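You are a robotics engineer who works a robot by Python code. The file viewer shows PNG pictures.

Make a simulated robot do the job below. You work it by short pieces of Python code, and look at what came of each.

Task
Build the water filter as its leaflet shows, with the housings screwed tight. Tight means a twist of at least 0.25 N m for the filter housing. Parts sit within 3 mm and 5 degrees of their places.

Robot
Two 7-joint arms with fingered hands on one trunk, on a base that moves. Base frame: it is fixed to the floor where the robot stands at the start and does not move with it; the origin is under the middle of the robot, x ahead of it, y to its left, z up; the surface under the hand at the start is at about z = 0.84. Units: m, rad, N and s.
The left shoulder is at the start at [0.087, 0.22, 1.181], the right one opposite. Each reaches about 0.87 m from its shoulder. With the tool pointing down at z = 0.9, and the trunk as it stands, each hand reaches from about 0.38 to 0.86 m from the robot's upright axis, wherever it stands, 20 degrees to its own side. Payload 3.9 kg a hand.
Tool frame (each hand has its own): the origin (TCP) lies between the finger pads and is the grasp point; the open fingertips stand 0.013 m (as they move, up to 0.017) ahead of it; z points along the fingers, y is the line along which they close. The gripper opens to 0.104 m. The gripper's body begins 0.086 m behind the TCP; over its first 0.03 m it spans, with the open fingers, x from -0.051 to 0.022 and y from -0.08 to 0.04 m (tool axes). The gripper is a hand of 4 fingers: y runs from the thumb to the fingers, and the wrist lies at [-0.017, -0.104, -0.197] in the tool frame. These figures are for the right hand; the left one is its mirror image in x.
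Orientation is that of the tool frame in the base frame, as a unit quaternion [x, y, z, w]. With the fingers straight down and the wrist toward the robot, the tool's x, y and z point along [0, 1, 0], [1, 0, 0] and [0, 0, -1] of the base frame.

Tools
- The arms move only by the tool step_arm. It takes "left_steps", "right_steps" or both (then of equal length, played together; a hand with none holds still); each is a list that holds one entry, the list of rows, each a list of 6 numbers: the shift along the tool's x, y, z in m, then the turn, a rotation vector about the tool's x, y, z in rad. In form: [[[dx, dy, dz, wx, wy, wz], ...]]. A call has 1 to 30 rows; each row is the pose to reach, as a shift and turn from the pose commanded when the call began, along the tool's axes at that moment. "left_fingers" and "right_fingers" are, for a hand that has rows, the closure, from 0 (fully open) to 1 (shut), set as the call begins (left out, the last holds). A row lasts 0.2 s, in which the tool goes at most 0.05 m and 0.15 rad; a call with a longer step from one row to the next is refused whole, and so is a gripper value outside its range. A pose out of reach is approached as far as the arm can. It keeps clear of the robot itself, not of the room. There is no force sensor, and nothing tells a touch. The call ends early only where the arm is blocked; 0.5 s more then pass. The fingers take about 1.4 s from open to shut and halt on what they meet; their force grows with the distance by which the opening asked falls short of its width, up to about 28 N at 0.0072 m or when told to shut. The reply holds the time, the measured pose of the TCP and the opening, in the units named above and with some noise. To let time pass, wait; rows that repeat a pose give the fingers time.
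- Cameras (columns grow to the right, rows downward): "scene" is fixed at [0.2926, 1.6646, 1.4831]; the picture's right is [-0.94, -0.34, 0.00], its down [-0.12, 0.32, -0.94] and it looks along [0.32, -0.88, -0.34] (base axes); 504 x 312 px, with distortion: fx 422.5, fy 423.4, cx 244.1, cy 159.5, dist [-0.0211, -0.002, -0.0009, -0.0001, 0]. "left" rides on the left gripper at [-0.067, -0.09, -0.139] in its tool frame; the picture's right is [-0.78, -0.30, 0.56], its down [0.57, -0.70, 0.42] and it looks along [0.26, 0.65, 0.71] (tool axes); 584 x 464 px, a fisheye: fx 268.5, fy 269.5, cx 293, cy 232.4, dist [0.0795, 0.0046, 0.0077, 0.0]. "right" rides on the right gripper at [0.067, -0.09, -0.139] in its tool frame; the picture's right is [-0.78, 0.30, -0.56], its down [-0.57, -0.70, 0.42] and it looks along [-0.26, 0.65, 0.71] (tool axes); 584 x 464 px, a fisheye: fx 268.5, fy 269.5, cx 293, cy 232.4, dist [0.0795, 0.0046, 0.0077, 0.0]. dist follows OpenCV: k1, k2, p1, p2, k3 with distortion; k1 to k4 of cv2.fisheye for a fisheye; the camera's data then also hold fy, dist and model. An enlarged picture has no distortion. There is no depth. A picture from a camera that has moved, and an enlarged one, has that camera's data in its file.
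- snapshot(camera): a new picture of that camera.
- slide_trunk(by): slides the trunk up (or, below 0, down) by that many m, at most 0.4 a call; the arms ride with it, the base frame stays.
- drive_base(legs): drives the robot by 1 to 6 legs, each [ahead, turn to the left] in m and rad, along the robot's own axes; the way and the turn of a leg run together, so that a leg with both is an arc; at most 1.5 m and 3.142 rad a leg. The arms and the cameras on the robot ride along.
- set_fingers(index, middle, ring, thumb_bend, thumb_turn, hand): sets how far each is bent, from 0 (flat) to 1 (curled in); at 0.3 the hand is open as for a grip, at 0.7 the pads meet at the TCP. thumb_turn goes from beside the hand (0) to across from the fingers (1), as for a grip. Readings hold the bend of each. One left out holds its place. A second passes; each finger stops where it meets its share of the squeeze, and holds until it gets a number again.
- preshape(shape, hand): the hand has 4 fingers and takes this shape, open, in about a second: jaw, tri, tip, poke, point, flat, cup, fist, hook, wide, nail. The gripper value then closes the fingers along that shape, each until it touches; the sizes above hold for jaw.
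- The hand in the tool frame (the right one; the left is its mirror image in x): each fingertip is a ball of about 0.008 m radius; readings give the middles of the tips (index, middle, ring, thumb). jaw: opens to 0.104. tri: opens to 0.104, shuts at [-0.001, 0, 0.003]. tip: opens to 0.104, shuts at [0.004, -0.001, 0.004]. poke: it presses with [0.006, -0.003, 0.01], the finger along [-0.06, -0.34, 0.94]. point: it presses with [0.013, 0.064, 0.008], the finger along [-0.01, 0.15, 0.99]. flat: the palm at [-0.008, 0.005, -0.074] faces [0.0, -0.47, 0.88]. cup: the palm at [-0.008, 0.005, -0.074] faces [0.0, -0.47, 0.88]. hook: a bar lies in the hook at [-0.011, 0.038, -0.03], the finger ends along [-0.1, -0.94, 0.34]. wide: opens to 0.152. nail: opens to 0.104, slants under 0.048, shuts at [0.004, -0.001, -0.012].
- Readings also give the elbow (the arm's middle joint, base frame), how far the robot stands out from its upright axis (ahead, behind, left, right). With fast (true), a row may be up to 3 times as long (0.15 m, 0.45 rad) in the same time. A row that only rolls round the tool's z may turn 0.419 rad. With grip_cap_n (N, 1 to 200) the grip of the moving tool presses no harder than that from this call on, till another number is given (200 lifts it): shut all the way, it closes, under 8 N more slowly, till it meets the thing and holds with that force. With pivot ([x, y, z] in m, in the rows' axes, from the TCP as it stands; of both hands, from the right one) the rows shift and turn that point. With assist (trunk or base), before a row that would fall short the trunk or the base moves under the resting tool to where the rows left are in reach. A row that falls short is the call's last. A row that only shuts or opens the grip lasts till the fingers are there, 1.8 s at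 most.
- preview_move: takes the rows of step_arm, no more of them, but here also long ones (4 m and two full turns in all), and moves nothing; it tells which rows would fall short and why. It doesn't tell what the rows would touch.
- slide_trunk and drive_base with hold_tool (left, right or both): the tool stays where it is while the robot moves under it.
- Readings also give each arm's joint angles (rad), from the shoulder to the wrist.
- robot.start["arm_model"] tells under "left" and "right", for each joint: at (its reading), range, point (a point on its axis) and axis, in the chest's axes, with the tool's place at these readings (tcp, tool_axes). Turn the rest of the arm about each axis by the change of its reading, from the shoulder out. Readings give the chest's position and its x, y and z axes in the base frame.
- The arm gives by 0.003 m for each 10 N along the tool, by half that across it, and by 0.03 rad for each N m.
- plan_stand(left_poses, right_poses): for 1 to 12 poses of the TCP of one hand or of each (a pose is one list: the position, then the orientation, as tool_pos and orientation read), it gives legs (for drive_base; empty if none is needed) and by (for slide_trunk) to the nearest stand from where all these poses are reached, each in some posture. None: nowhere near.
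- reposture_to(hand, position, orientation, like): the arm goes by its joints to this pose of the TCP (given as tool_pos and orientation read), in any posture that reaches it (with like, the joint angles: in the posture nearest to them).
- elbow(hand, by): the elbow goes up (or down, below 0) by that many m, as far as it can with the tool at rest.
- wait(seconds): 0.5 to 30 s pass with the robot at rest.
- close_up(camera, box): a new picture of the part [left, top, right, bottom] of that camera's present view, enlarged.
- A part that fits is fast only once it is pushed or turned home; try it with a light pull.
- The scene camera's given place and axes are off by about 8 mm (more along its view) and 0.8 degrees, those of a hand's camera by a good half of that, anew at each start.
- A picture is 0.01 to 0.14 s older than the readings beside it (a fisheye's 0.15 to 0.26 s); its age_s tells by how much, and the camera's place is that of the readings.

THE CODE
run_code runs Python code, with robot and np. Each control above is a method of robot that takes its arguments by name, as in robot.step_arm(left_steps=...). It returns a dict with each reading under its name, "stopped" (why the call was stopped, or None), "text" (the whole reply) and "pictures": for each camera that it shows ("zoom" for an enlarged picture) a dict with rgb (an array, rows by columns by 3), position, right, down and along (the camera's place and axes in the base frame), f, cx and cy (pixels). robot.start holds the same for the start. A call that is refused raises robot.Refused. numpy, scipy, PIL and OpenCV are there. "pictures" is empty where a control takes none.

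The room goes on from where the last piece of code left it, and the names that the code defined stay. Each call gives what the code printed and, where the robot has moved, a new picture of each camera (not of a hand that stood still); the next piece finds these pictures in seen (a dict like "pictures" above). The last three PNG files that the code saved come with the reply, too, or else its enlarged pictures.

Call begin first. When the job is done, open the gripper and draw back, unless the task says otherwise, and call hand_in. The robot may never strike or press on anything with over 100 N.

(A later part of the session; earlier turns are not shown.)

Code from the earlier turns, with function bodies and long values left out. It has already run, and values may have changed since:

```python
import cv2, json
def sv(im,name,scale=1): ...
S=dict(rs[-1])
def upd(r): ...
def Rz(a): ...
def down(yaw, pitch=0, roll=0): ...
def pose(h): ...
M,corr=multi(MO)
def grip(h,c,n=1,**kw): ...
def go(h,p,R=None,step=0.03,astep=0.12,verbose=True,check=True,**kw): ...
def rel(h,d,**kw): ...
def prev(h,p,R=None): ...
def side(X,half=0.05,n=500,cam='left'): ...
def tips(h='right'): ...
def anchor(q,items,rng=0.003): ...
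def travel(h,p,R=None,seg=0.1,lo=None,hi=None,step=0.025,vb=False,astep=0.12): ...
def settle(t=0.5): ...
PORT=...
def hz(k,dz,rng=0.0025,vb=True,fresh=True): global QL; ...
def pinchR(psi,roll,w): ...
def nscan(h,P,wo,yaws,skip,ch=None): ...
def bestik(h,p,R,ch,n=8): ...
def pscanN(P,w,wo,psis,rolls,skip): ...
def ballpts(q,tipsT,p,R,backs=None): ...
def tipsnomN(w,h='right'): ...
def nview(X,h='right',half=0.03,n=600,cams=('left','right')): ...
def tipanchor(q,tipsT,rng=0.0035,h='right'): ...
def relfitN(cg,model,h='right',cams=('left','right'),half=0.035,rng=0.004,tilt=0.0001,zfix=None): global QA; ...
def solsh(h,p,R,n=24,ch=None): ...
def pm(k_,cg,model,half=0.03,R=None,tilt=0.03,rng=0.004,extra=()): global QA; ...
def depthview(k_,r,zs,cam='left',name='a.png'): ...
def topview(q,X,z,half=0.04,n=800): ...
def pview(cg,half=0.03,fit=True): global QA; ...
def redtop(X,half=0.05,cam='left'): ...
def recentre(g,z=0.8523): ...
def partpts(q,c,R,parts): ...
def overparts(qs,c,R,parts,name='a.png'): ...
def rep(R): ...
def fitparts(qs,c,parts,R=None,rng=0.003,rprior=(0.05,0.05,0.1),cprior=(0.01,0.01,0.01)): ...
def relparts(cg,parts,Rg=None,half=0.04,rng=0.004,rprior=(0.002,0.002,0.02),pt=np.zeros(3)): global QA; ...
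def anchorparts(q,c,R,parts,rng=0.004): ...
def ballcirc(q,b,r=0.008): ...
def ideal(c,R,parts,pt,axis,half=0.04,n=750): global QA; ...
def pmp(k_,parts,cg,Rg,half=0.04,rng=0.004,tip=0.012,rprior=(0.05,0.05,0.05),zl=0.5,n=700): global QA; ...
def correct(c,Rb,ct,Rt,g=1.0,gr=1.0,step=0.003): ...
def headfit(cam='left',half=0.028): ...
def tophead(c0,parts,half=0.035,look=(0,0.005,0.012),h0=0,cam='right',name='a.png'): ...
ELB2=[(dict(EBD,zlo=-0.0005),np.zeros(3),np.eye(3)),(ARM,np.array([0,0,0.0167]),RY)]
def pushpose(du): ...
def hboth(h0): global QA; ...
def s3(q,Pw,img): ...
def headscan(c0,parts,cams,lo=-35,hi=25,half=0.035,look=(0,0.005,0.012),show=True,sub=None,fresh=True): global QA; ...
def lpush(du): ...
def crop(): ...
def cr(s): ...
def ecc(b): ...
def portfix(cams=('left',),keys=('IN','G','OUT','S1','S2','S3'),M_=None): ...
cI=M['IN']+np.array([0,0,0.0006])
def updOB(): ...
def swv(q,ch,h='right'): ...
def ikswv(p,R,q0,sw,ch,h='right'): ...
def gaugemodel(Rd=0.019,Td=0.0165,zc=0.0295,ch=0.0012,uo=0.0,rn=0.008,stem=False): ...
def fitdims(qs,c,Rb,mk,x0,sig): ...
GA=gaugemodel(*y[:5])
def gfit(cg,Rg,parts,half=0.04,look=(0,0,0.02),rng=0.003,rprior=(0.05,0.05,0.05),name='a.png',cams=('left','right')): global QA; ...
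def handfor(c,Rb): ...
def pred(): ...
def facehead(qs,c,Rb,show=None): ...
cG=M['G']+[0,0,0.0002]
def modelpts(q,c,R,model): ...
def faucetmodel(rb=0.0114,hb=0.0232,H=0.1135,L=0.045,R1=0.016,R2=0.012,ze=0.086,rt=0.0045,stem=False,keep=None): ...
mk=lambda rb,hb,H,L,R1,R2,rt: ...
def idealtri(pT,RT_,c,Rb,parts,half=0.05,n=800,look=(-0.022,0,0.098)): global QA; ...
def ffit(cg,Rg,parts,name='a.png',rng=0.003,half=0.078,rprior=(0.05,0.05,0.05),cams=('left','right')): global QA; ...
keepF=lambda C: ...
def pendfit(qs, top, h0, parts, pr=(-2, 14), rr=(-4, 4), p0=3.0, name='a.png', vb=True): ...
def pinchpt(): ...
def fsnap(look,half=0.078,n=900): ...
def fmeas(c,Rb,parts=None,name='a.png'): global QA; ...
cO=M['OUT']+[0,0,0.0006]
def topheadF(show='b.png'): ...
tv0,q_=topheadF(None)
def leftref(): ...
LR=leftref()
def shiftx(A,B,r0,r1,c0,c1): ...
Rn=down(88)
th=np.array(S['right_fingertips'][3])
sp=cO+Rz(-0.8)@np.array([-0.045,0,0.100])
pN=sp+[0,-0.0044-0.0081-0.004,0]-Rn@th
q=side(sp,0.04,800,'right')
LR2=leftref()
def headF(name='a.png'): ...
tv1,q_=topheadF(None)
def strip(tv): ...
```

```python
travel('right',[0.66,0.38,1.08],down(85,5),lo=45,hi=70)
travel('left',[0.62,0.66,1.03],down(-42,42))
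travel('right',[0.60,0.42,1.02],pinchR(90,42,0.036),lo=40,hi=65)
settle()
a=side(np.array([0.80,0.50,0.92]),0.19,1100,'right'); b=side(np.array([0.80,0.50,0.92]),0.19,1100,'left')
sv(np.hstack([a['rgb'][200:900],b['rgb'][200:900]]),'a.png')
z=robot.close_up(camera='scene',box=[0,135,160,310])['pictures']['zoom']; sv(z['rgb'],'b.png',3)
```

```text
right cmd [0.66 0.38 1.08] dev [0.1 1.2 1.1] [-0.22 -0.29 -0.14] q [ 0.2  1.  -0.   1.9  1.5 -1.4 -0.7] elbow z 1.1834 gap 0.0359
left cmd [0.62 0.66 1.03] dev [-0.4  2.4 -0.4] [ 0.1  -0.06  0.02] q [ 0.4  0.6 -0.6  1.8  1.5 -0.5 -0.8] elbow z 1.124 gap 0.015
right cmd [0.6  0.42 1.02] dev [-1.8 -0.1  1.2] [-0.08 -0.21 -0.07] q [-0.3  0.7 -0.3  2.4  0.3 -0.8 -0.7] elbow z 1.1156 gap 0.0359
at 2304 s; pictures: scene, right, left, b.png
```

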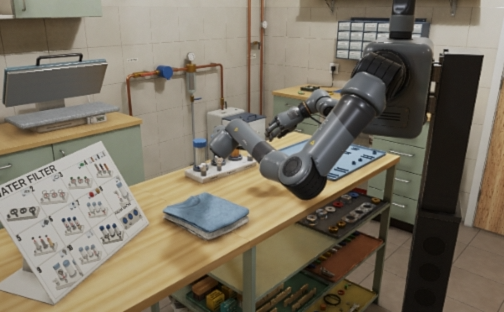

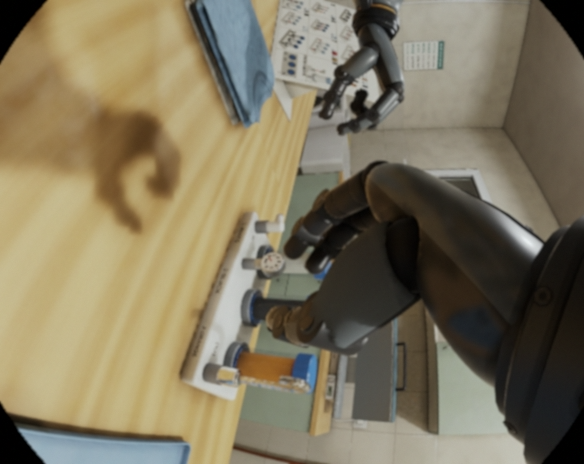

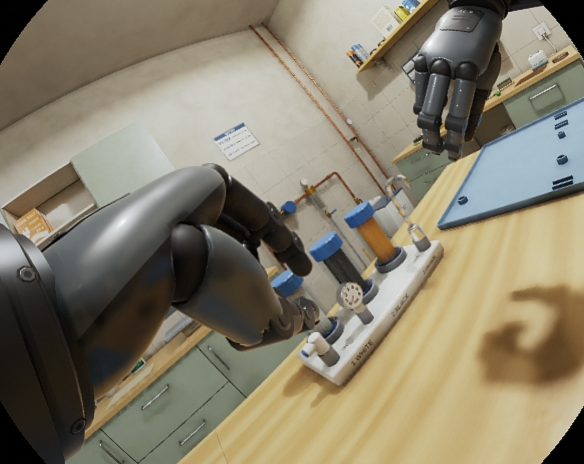

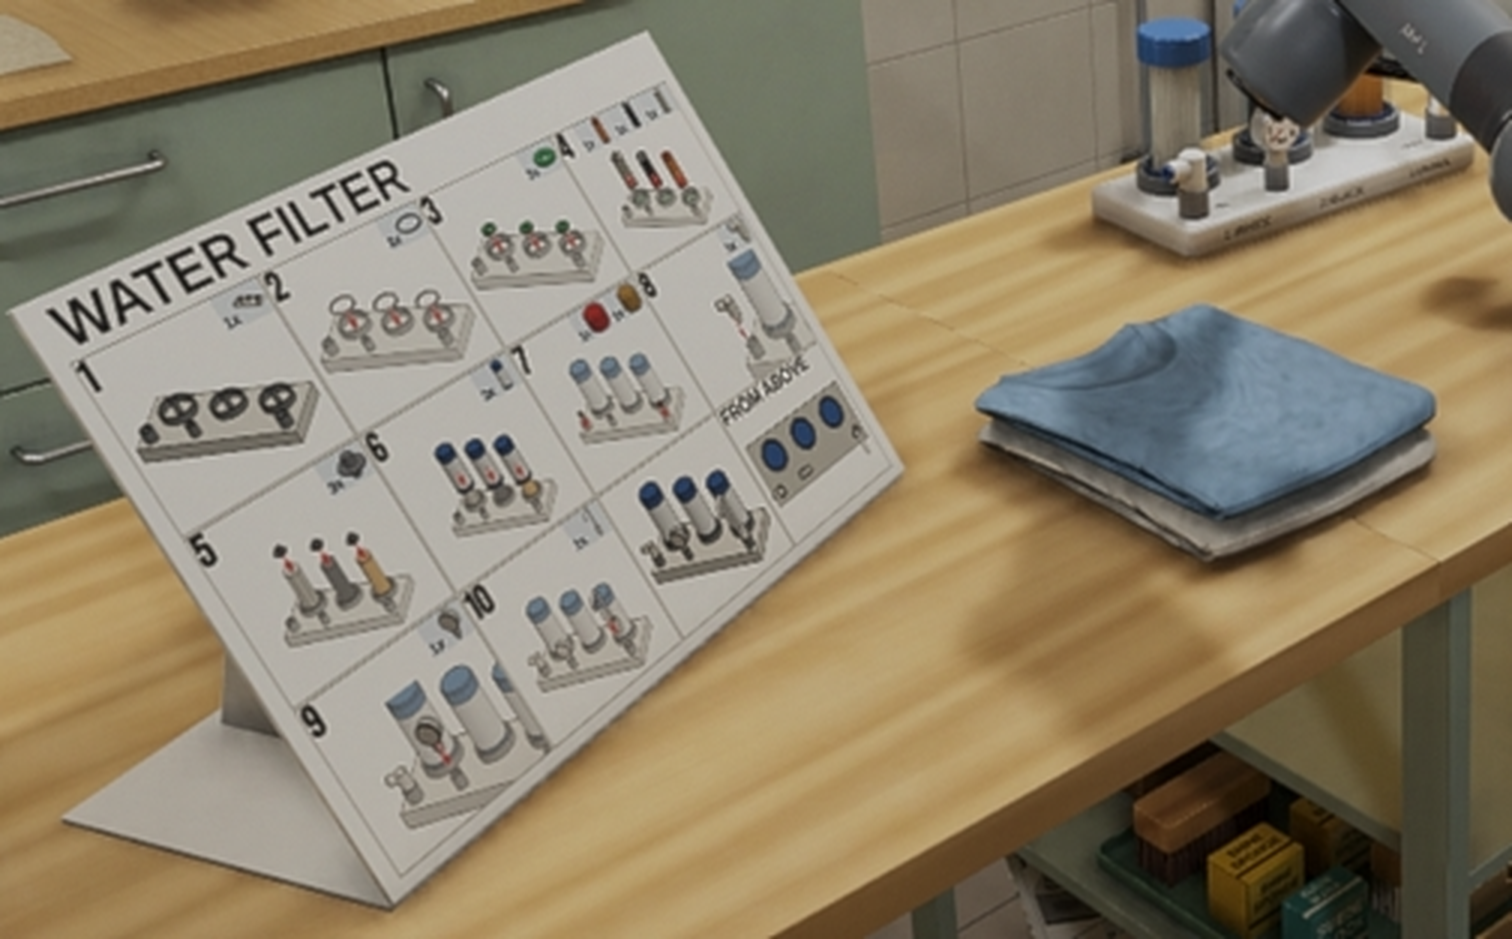

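```python
z=robot.close_up(camera='scene',box=[96,196,156,256])['pictures']['zoom']; sv(z['rgb'],'b.png',3)
sv(np.hstack([a['rgb'][200:900],b['rgb'][200:900]])[::1,::1],'c.png',0.85)
for k_ in ('S1','S2','S3'):
    try: print(k_,hz(k_,-0.0096))
    except Exception as e: print(k_,e)
```

```text
housing z by ring, by cap (mm) [-12.1 -10.1] (array([2.5, 0.5]), np.float64(0.35))
S1 -0.010100000000000012
housing z by ring, by cap (mm) [-12.1 -10. ] (array([2.5, 0.5]), np.float64(0.37))
S2 -0.010000000000000012
housing z by ring, by cap (mm) [-12.1 -10. ] (array([2.2, 0. ]), np.float64(0.54))
S3 -0.010000000000000012
at 2306 s; pictures: scene, b.png, c.png
```

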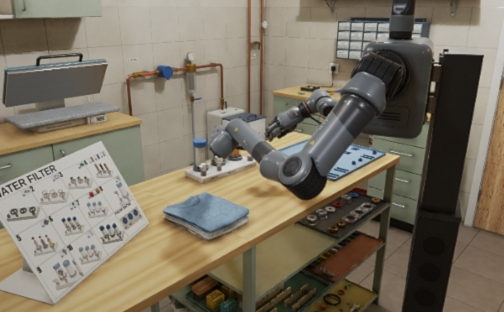

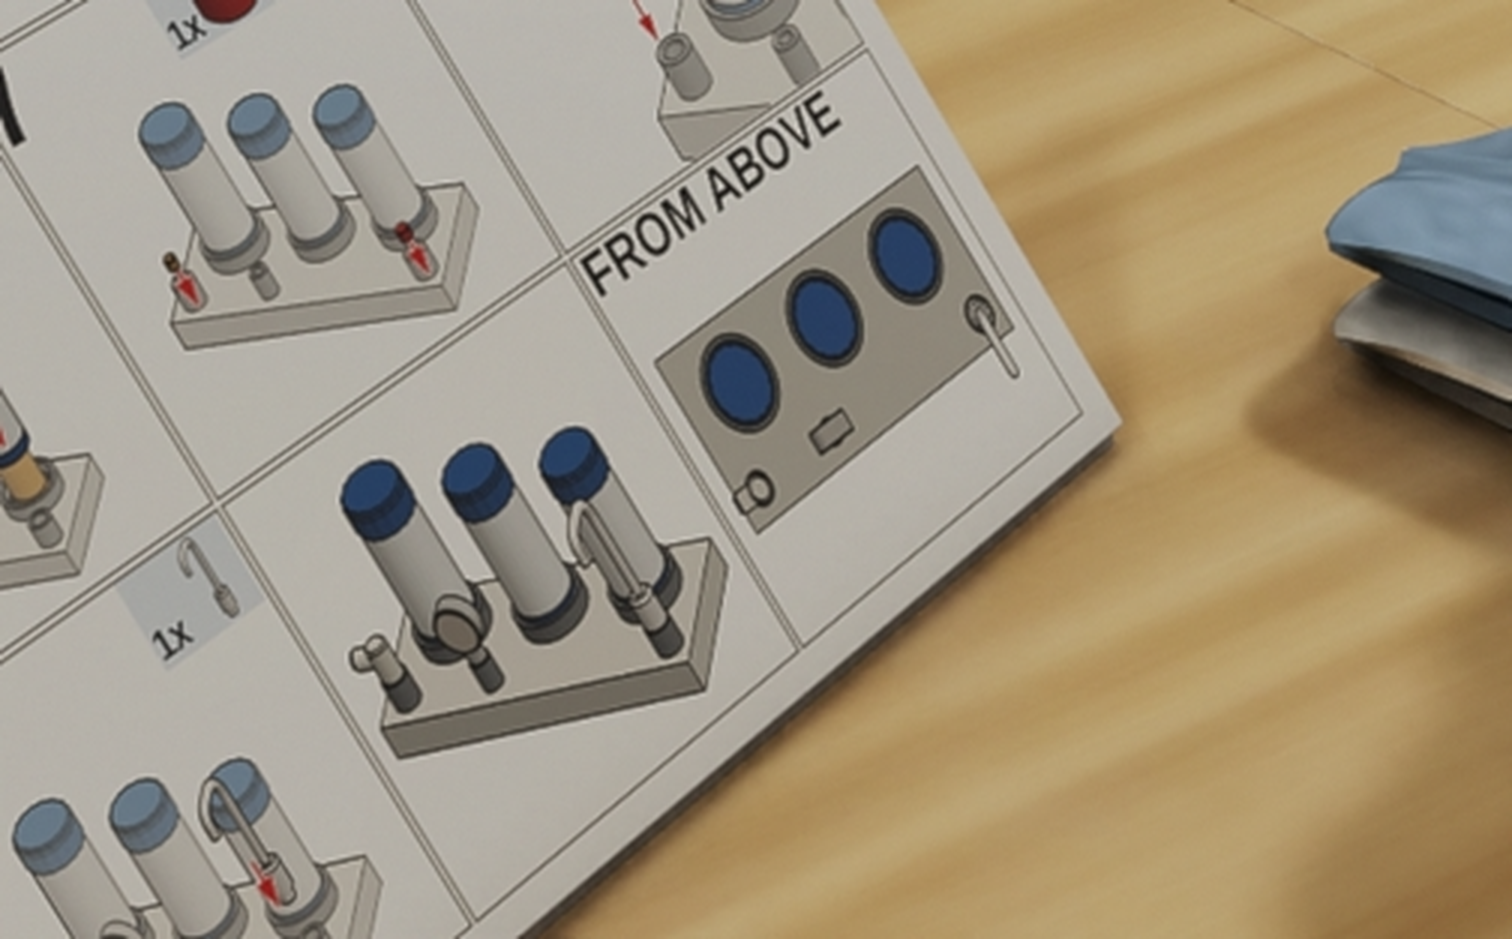

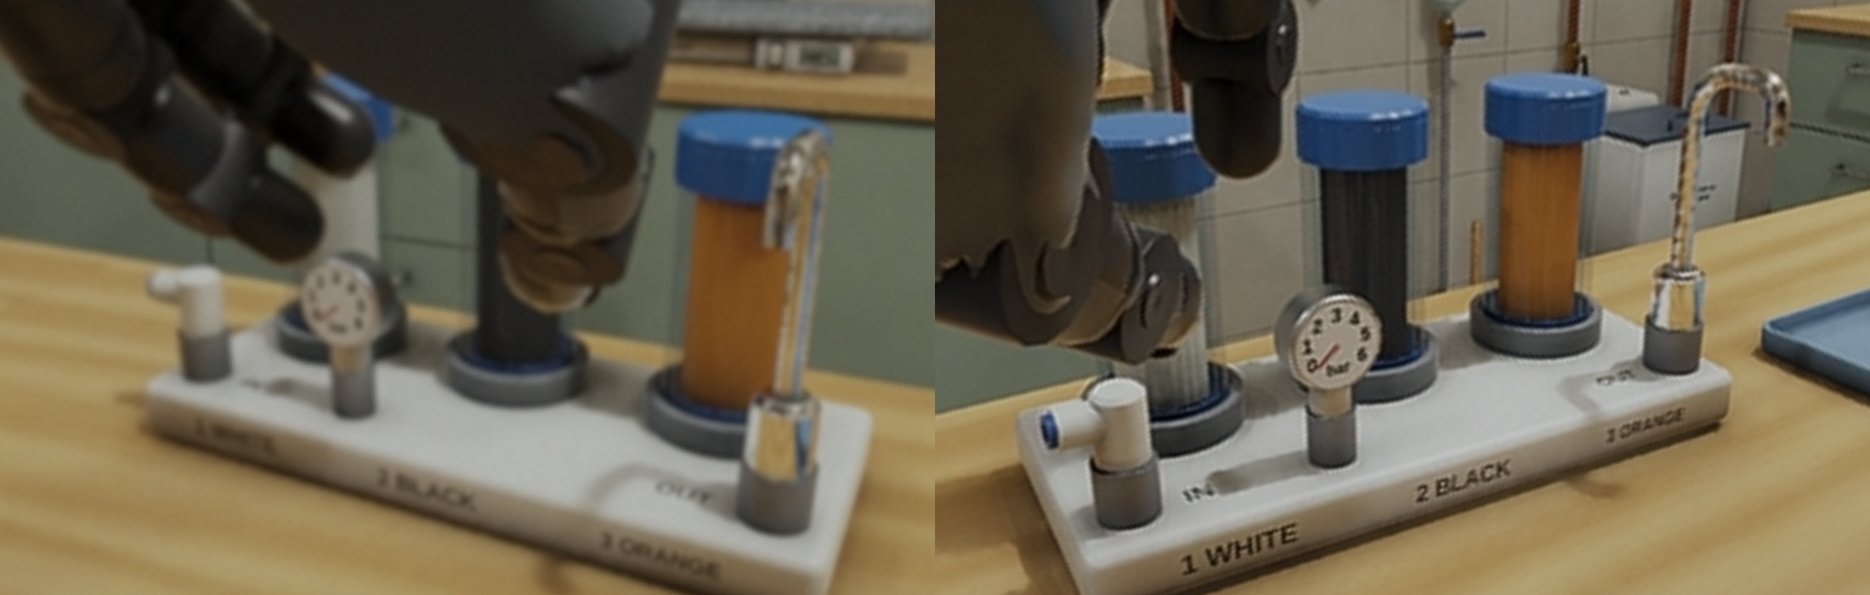

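```python
settle()
QA=[anchor(side(cG+[0,0,0.015],0.045,800,c_),[(M['G'],PORT['G'])],0.005) for c_ in('left','right')]
c,Rb,inl=fitparts(QA,cG,GA,Rz(-3),0.002,(0.02,0.02,0.05),(0.002,0.002,0.002)); print('gauge',((c-M['G'])*1000).round(1),rep(Rb),inl); facehead(QA,c,Rb); overparts(QA,c,Rb,GA,'b.png')
headscan(cI,ELB2,('left','right'),lo=-20,hi=10)
travel('right',[0.60,0.25,1.10],lo=40,hi=65)
travel('left',[0.52,0.72,1.10],down(-25,42))
grip('right',0.0,3,grip_cap_n=200); grip('left',0.0,3,grip_cap_n=200)
upd(robot.wait(seconds=3))
print(S['left_finger_gap'],S['right_finger_gap'])
z=robot.close_up(camera='scene',box=[170,105,280,195])['pictures']['zoom']; sv(z['rgb'],'c.png',2.5)
```

```text
gauge [-0.1  0.4 -0.1] heading -3.9 tilt [0.1 0.3] [0.48 0.57]
face heading -2.93 pitch 0.09 [-0.13  0.55] rms 0.23
scan -8.0 heading -8.4 tilt [-0.7  0.1] [ 0.17 -0.02  0.  ] [0.54 0.44]
right cmd [0.6  0.25 1.1 ] dev [-0.4 -0.2  1.2] [-0.15 -0.08  0.06] q [-0.9  1.1  0.6  2.5  1.3 -0.6 -1.1] elbow z 1.2643 gap 0.0359
left cmd [0.52 0.72 1.1 ] dev [-2.4  0.6  0.1] [-0.04 -0.09 -0.09] q [-0.1  0.7 -0.3  2.3  0.8 -0.5 -0.2] elbow z 1.108 gap 0.015
0.0945 0.0947
at 2327 s; pictures: scene, right, left, b.png, a.png, c.png
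```

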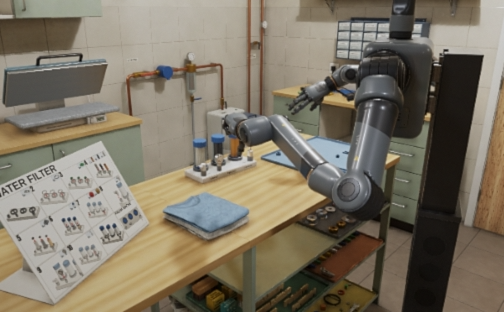

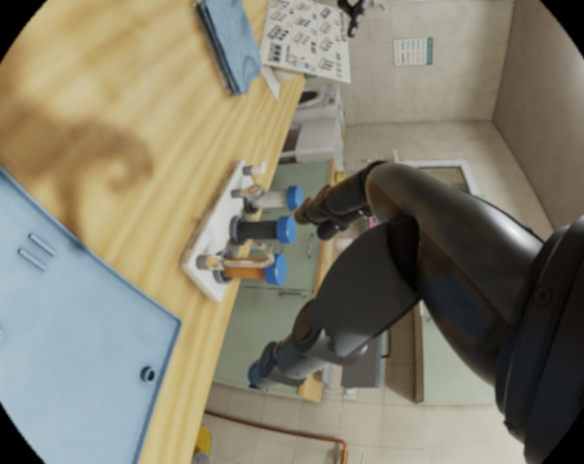

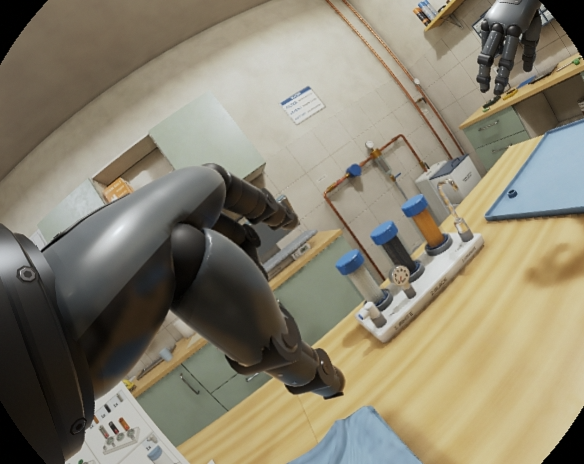

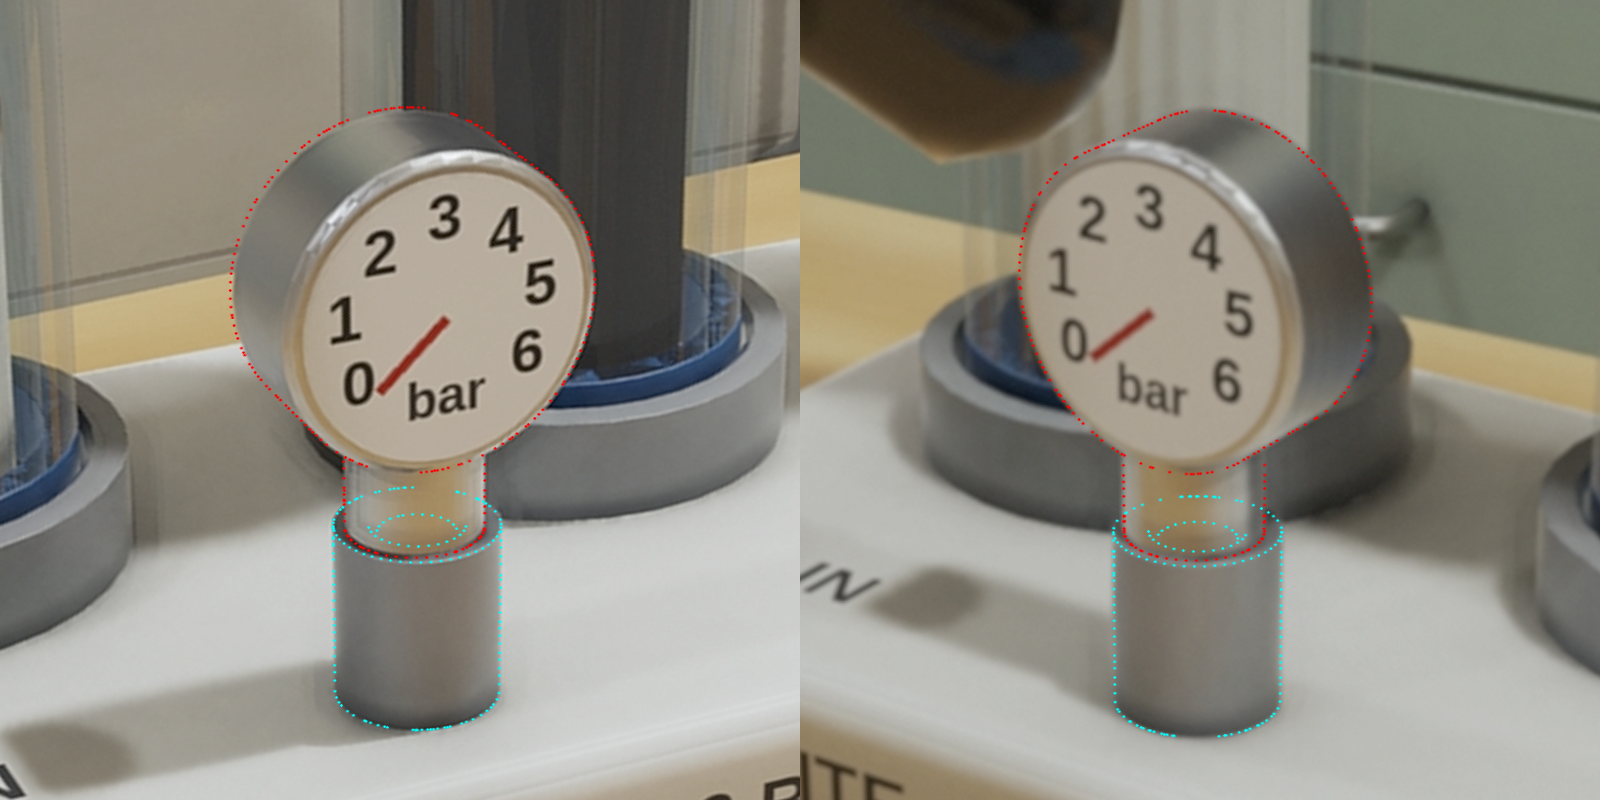

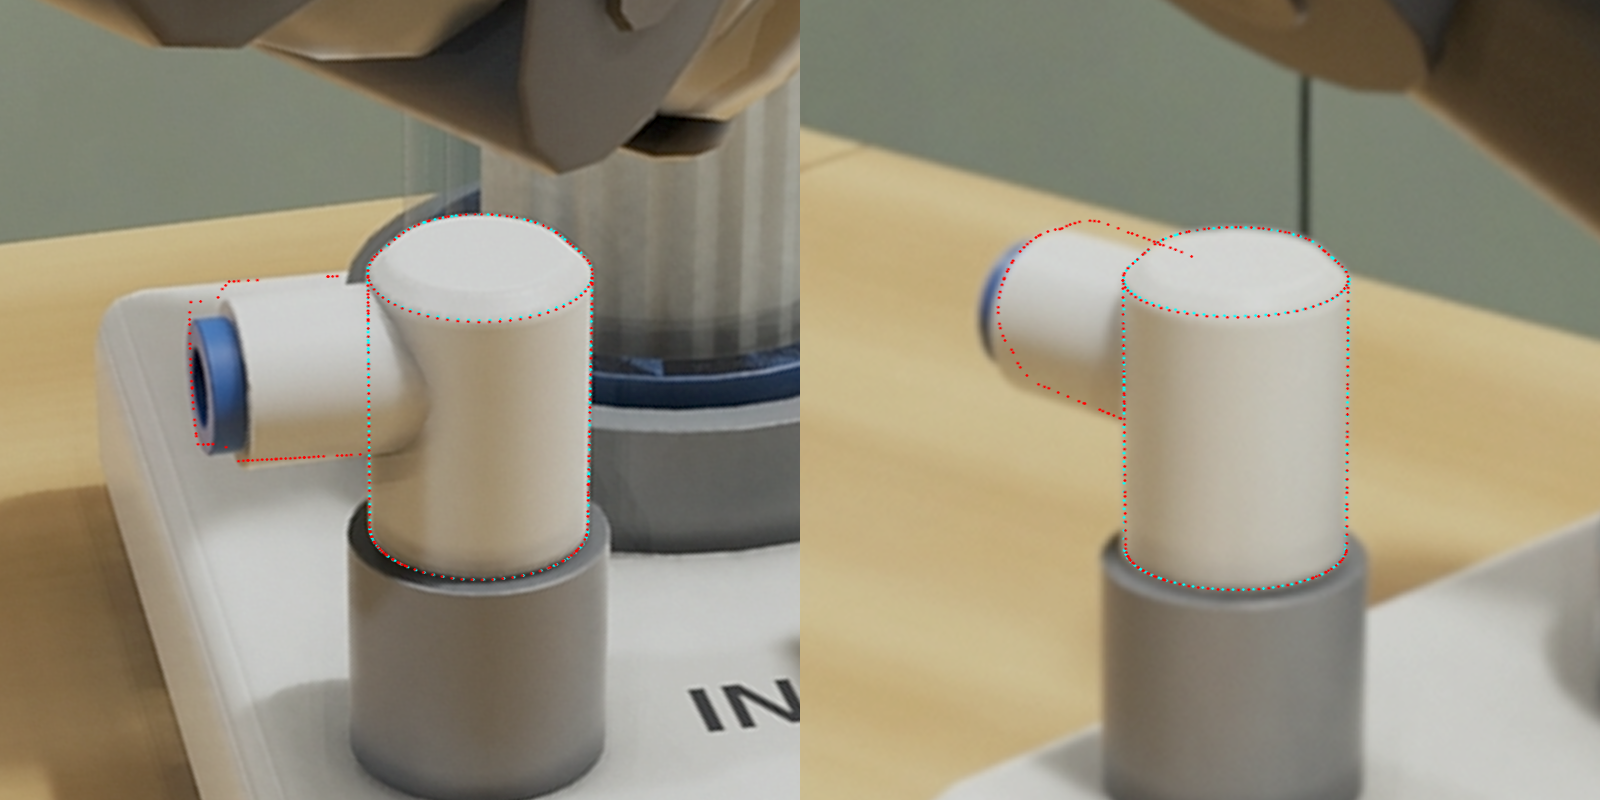

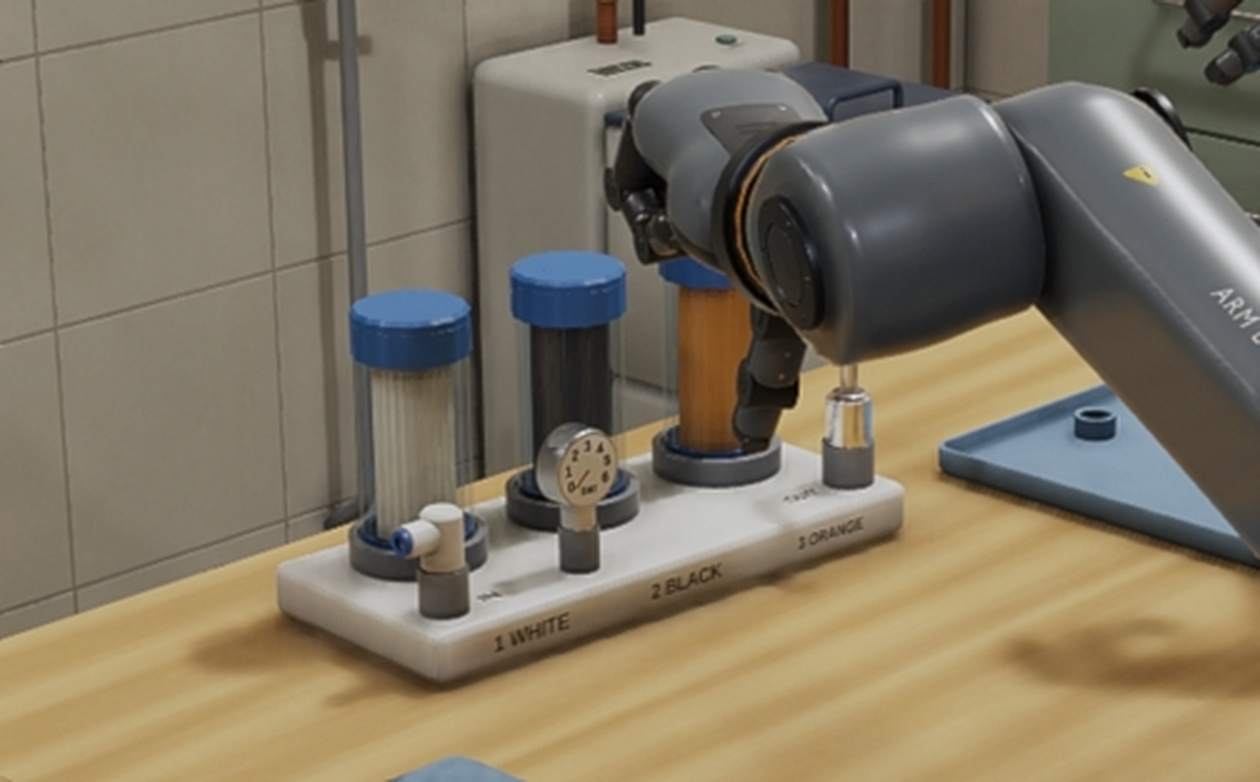

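```python
grip('left',0.6,2)
for P,R_ in (([0.78,0.715,1.04],down(25,5)),([0.77,0.715,1.04],down(25,10)),([0.79,0.715,1.02],down(25,10))):
    print(P,prev('left',P,R_)[:120].split('\n')[0])
```

```text
[0.78, 0.715, 1.04] every row is in reach
[0.77, 0.715, 1.04] every row is in reach
[0.79, 0.715, 1.02] every row is in reach
at 2332 s; pictures: scene, left
```

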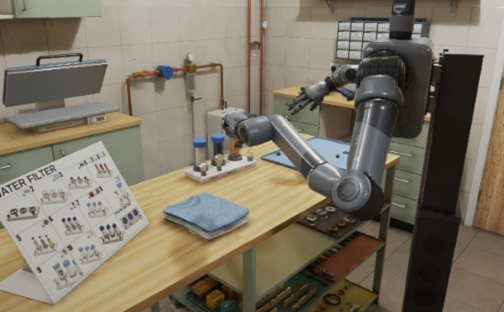

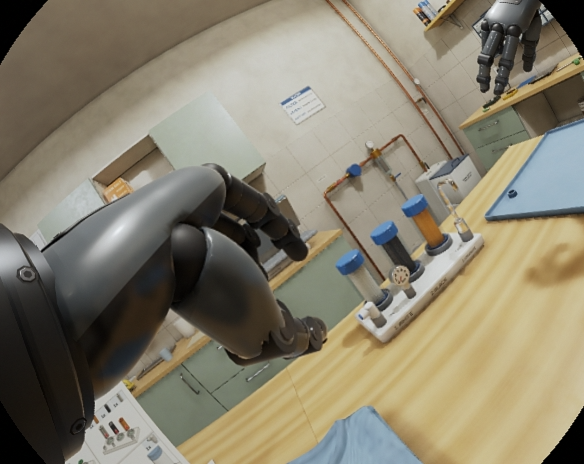

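```python
travel('left',[0.66,0.73,1.08],down(0,22))
travel('left',[0.785,0.715,1.04],down(25,5))
settle()
q=side(cI+[0,0.005,0.012],0.05,1000,'left'); print(q['position'])
tv=topview(q,cI+[0,0.005,0],cI[2]+0.0167,0.035,900)
q2=side(cG+[0,0,0.03],0.06,1000,'left')
tv2=topview(q2,cG,cG[2]+0.045,0.04,900)
sv(np.hstack([tv,tv2]),'b.png')
print(tophead(cI,ELB2,h0=-2,cam='left'))
```

```text
left cmd [0.66 0.73 1.08] dev [-0.2  1.8  1.4] [ 0.17 -0.19  0.17] q [ 0.5  0.5 -0.7  1.8  0.2 -1.   0.6] elbow z 1.1191 gap 0.0395
left cmd [0.785 0.715 1.04 ] dev [-0.2  1.4  2.7] [0.13 0.12 0.21] q [ 1.1  0.1 -0.8  0.9  0.2 -1.1  1. ] elbow z 1.2073 gap 0.0395
[0.7221 0.6176 1.1687]
[0.788  0.6254 0.8896] heading -1.8 tilt [-0.1  0. ] [0.67] [0.7222 0.6174 1.1687]
-1.7748208979641775
at 2347 s; pictures: scene, left, b.png, a.png
```

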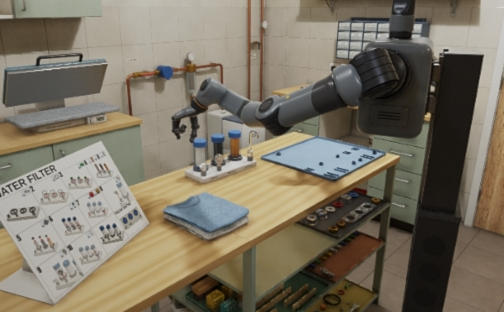

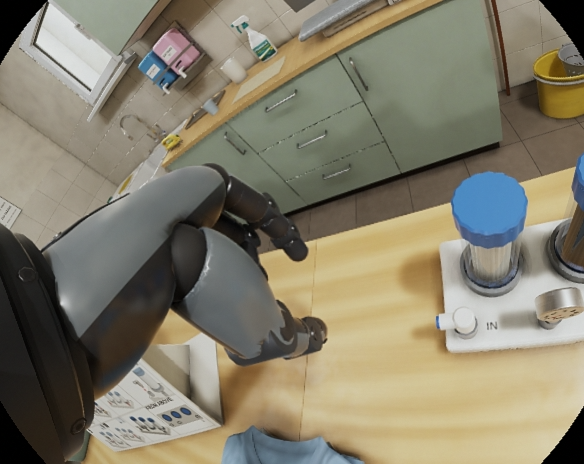

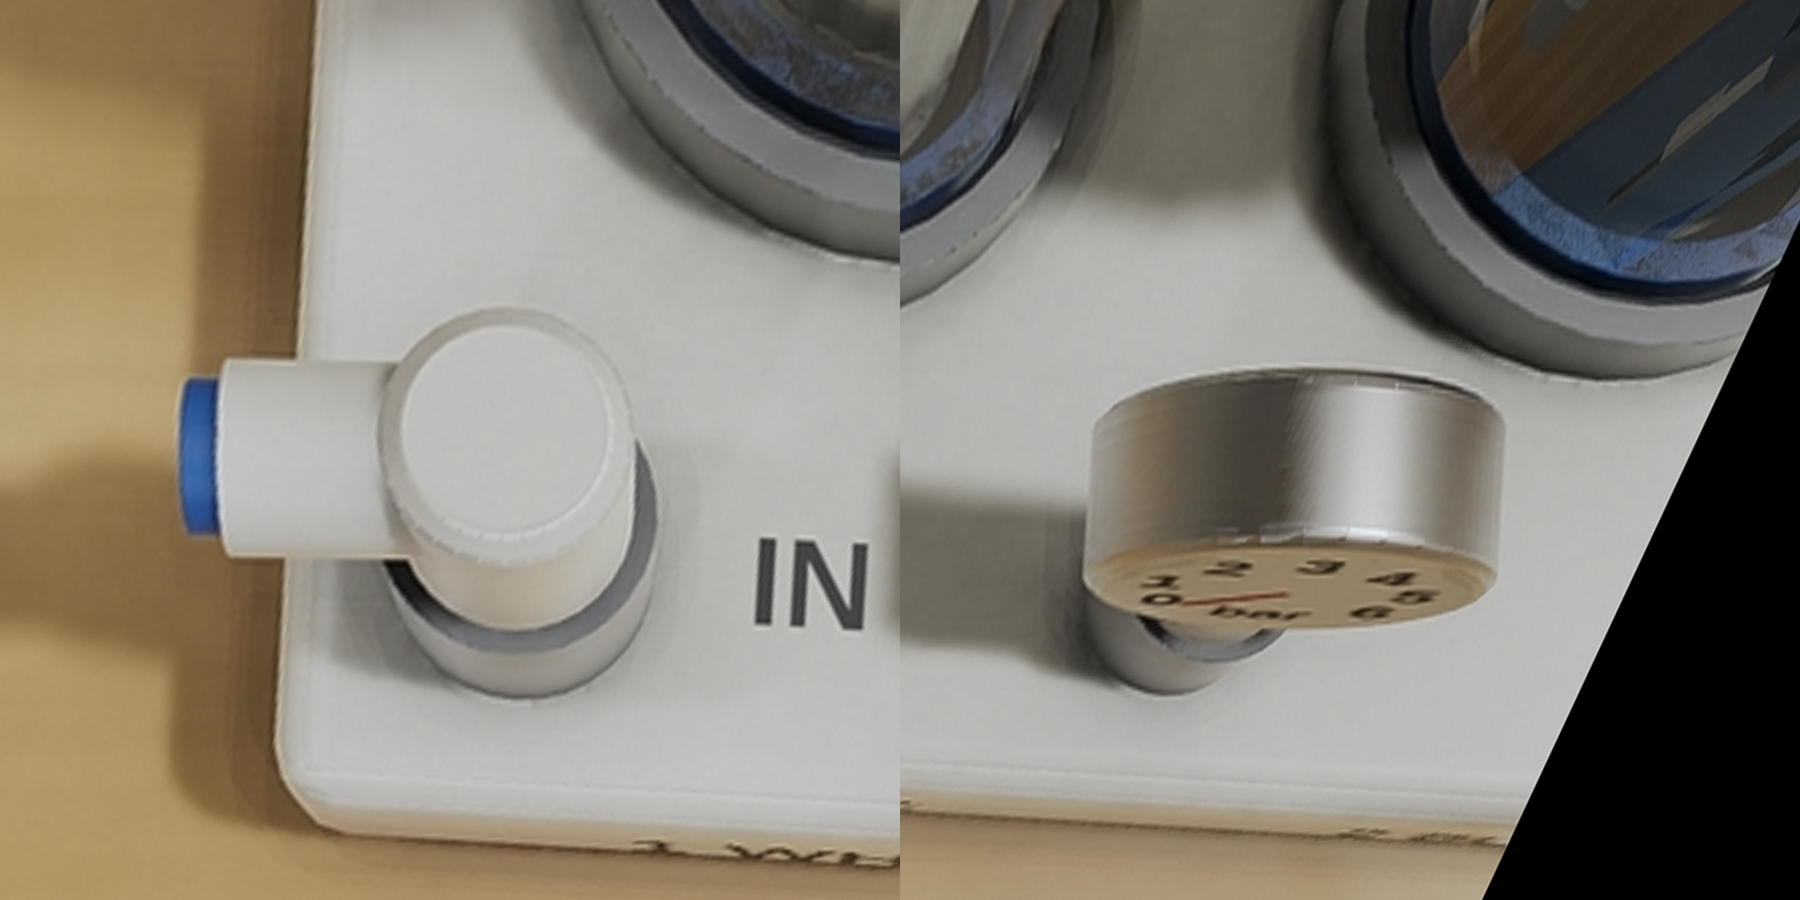

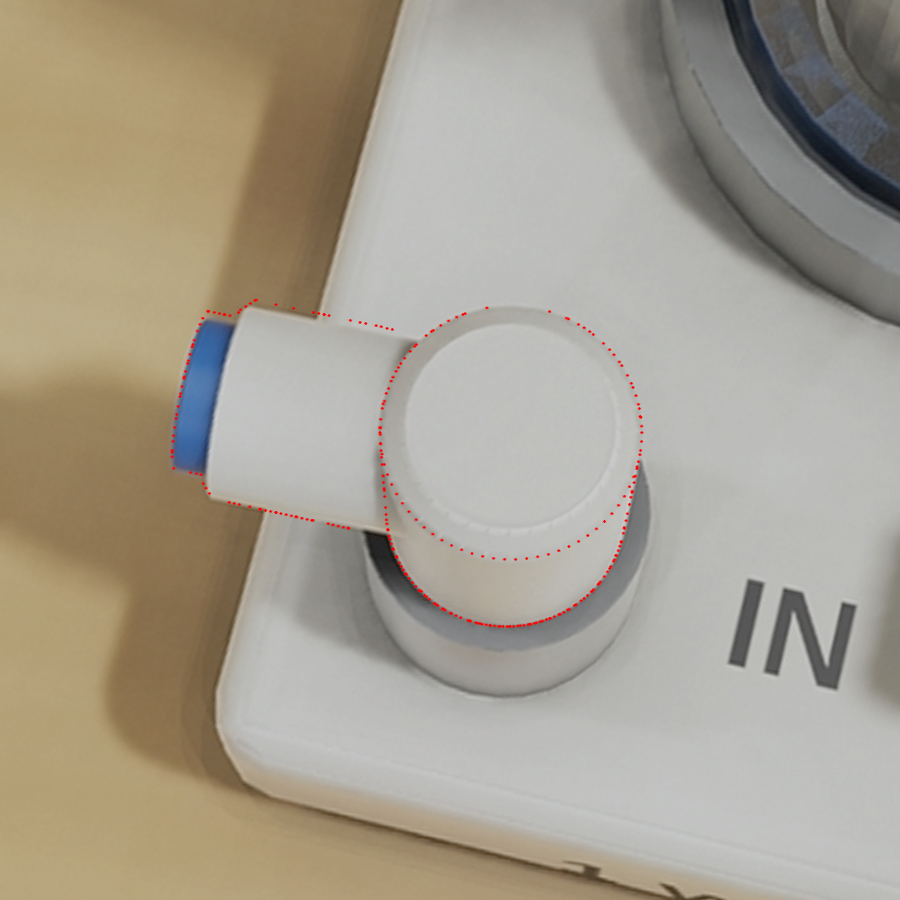

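```python
travel('left',[0.66,0.74,1.10],down(0,22))
travel('left',[0.53,0.76,1.12],down(-20,40))
grip('left',0.0,3)
upd(robot.wait(seconds=3))
print(S['left_finger_gap'],S['right_finger_gap'],pose('left')[0],pose('right')[0])
q=side(np.array([0.80,0.50,0.92]),0.17,1000,'left'); sv(q['rgb'][150:850],'c.png')
```

```text
left cmd [0.66 0.74 1.1 ] dev [-1.8  1.8  0.8] [ 0.25  0.05 -0.08] q [ 0.6  0.6 -0.7  1.9  0.2 -1.   0.7] elbow z 1.1438 gap 0.0395
left cmd [0.53 0.76 1.12] dev [-0.4  1.3  0.9] [-0.02  0.04  0.12] q [ 0.   1.1 -0.5  2.3  0.4 -0.3  0.5] elbow z 1.1833 gap 0.0395
0.0972 0.0947 [0.5294 0.7614 1.121 ] [0.5989 0.2496 1.1014]
at 2365 s; pictures: scene, left, c.png
```

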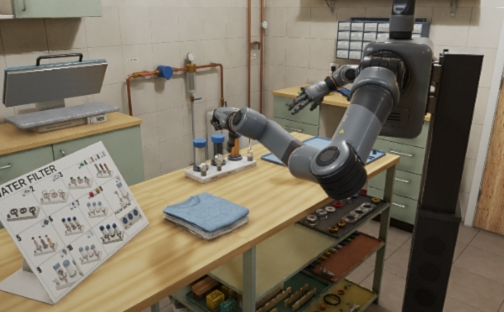

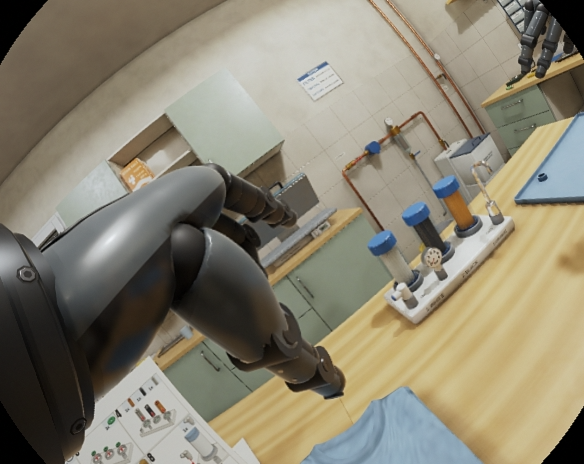

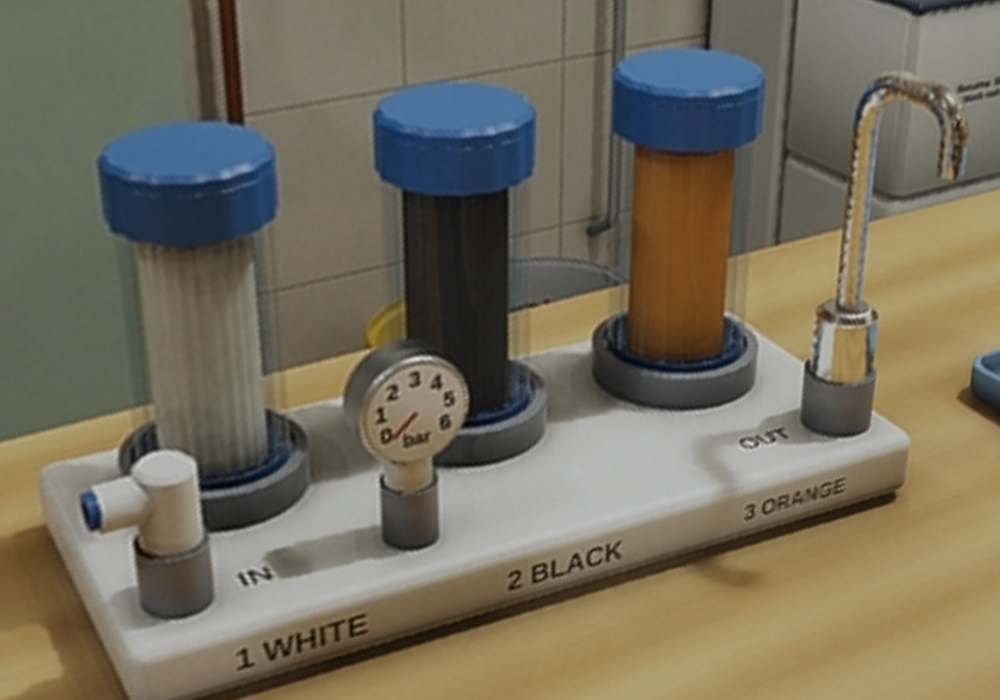

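Request:
hand_in()

```text
Handed in.
```

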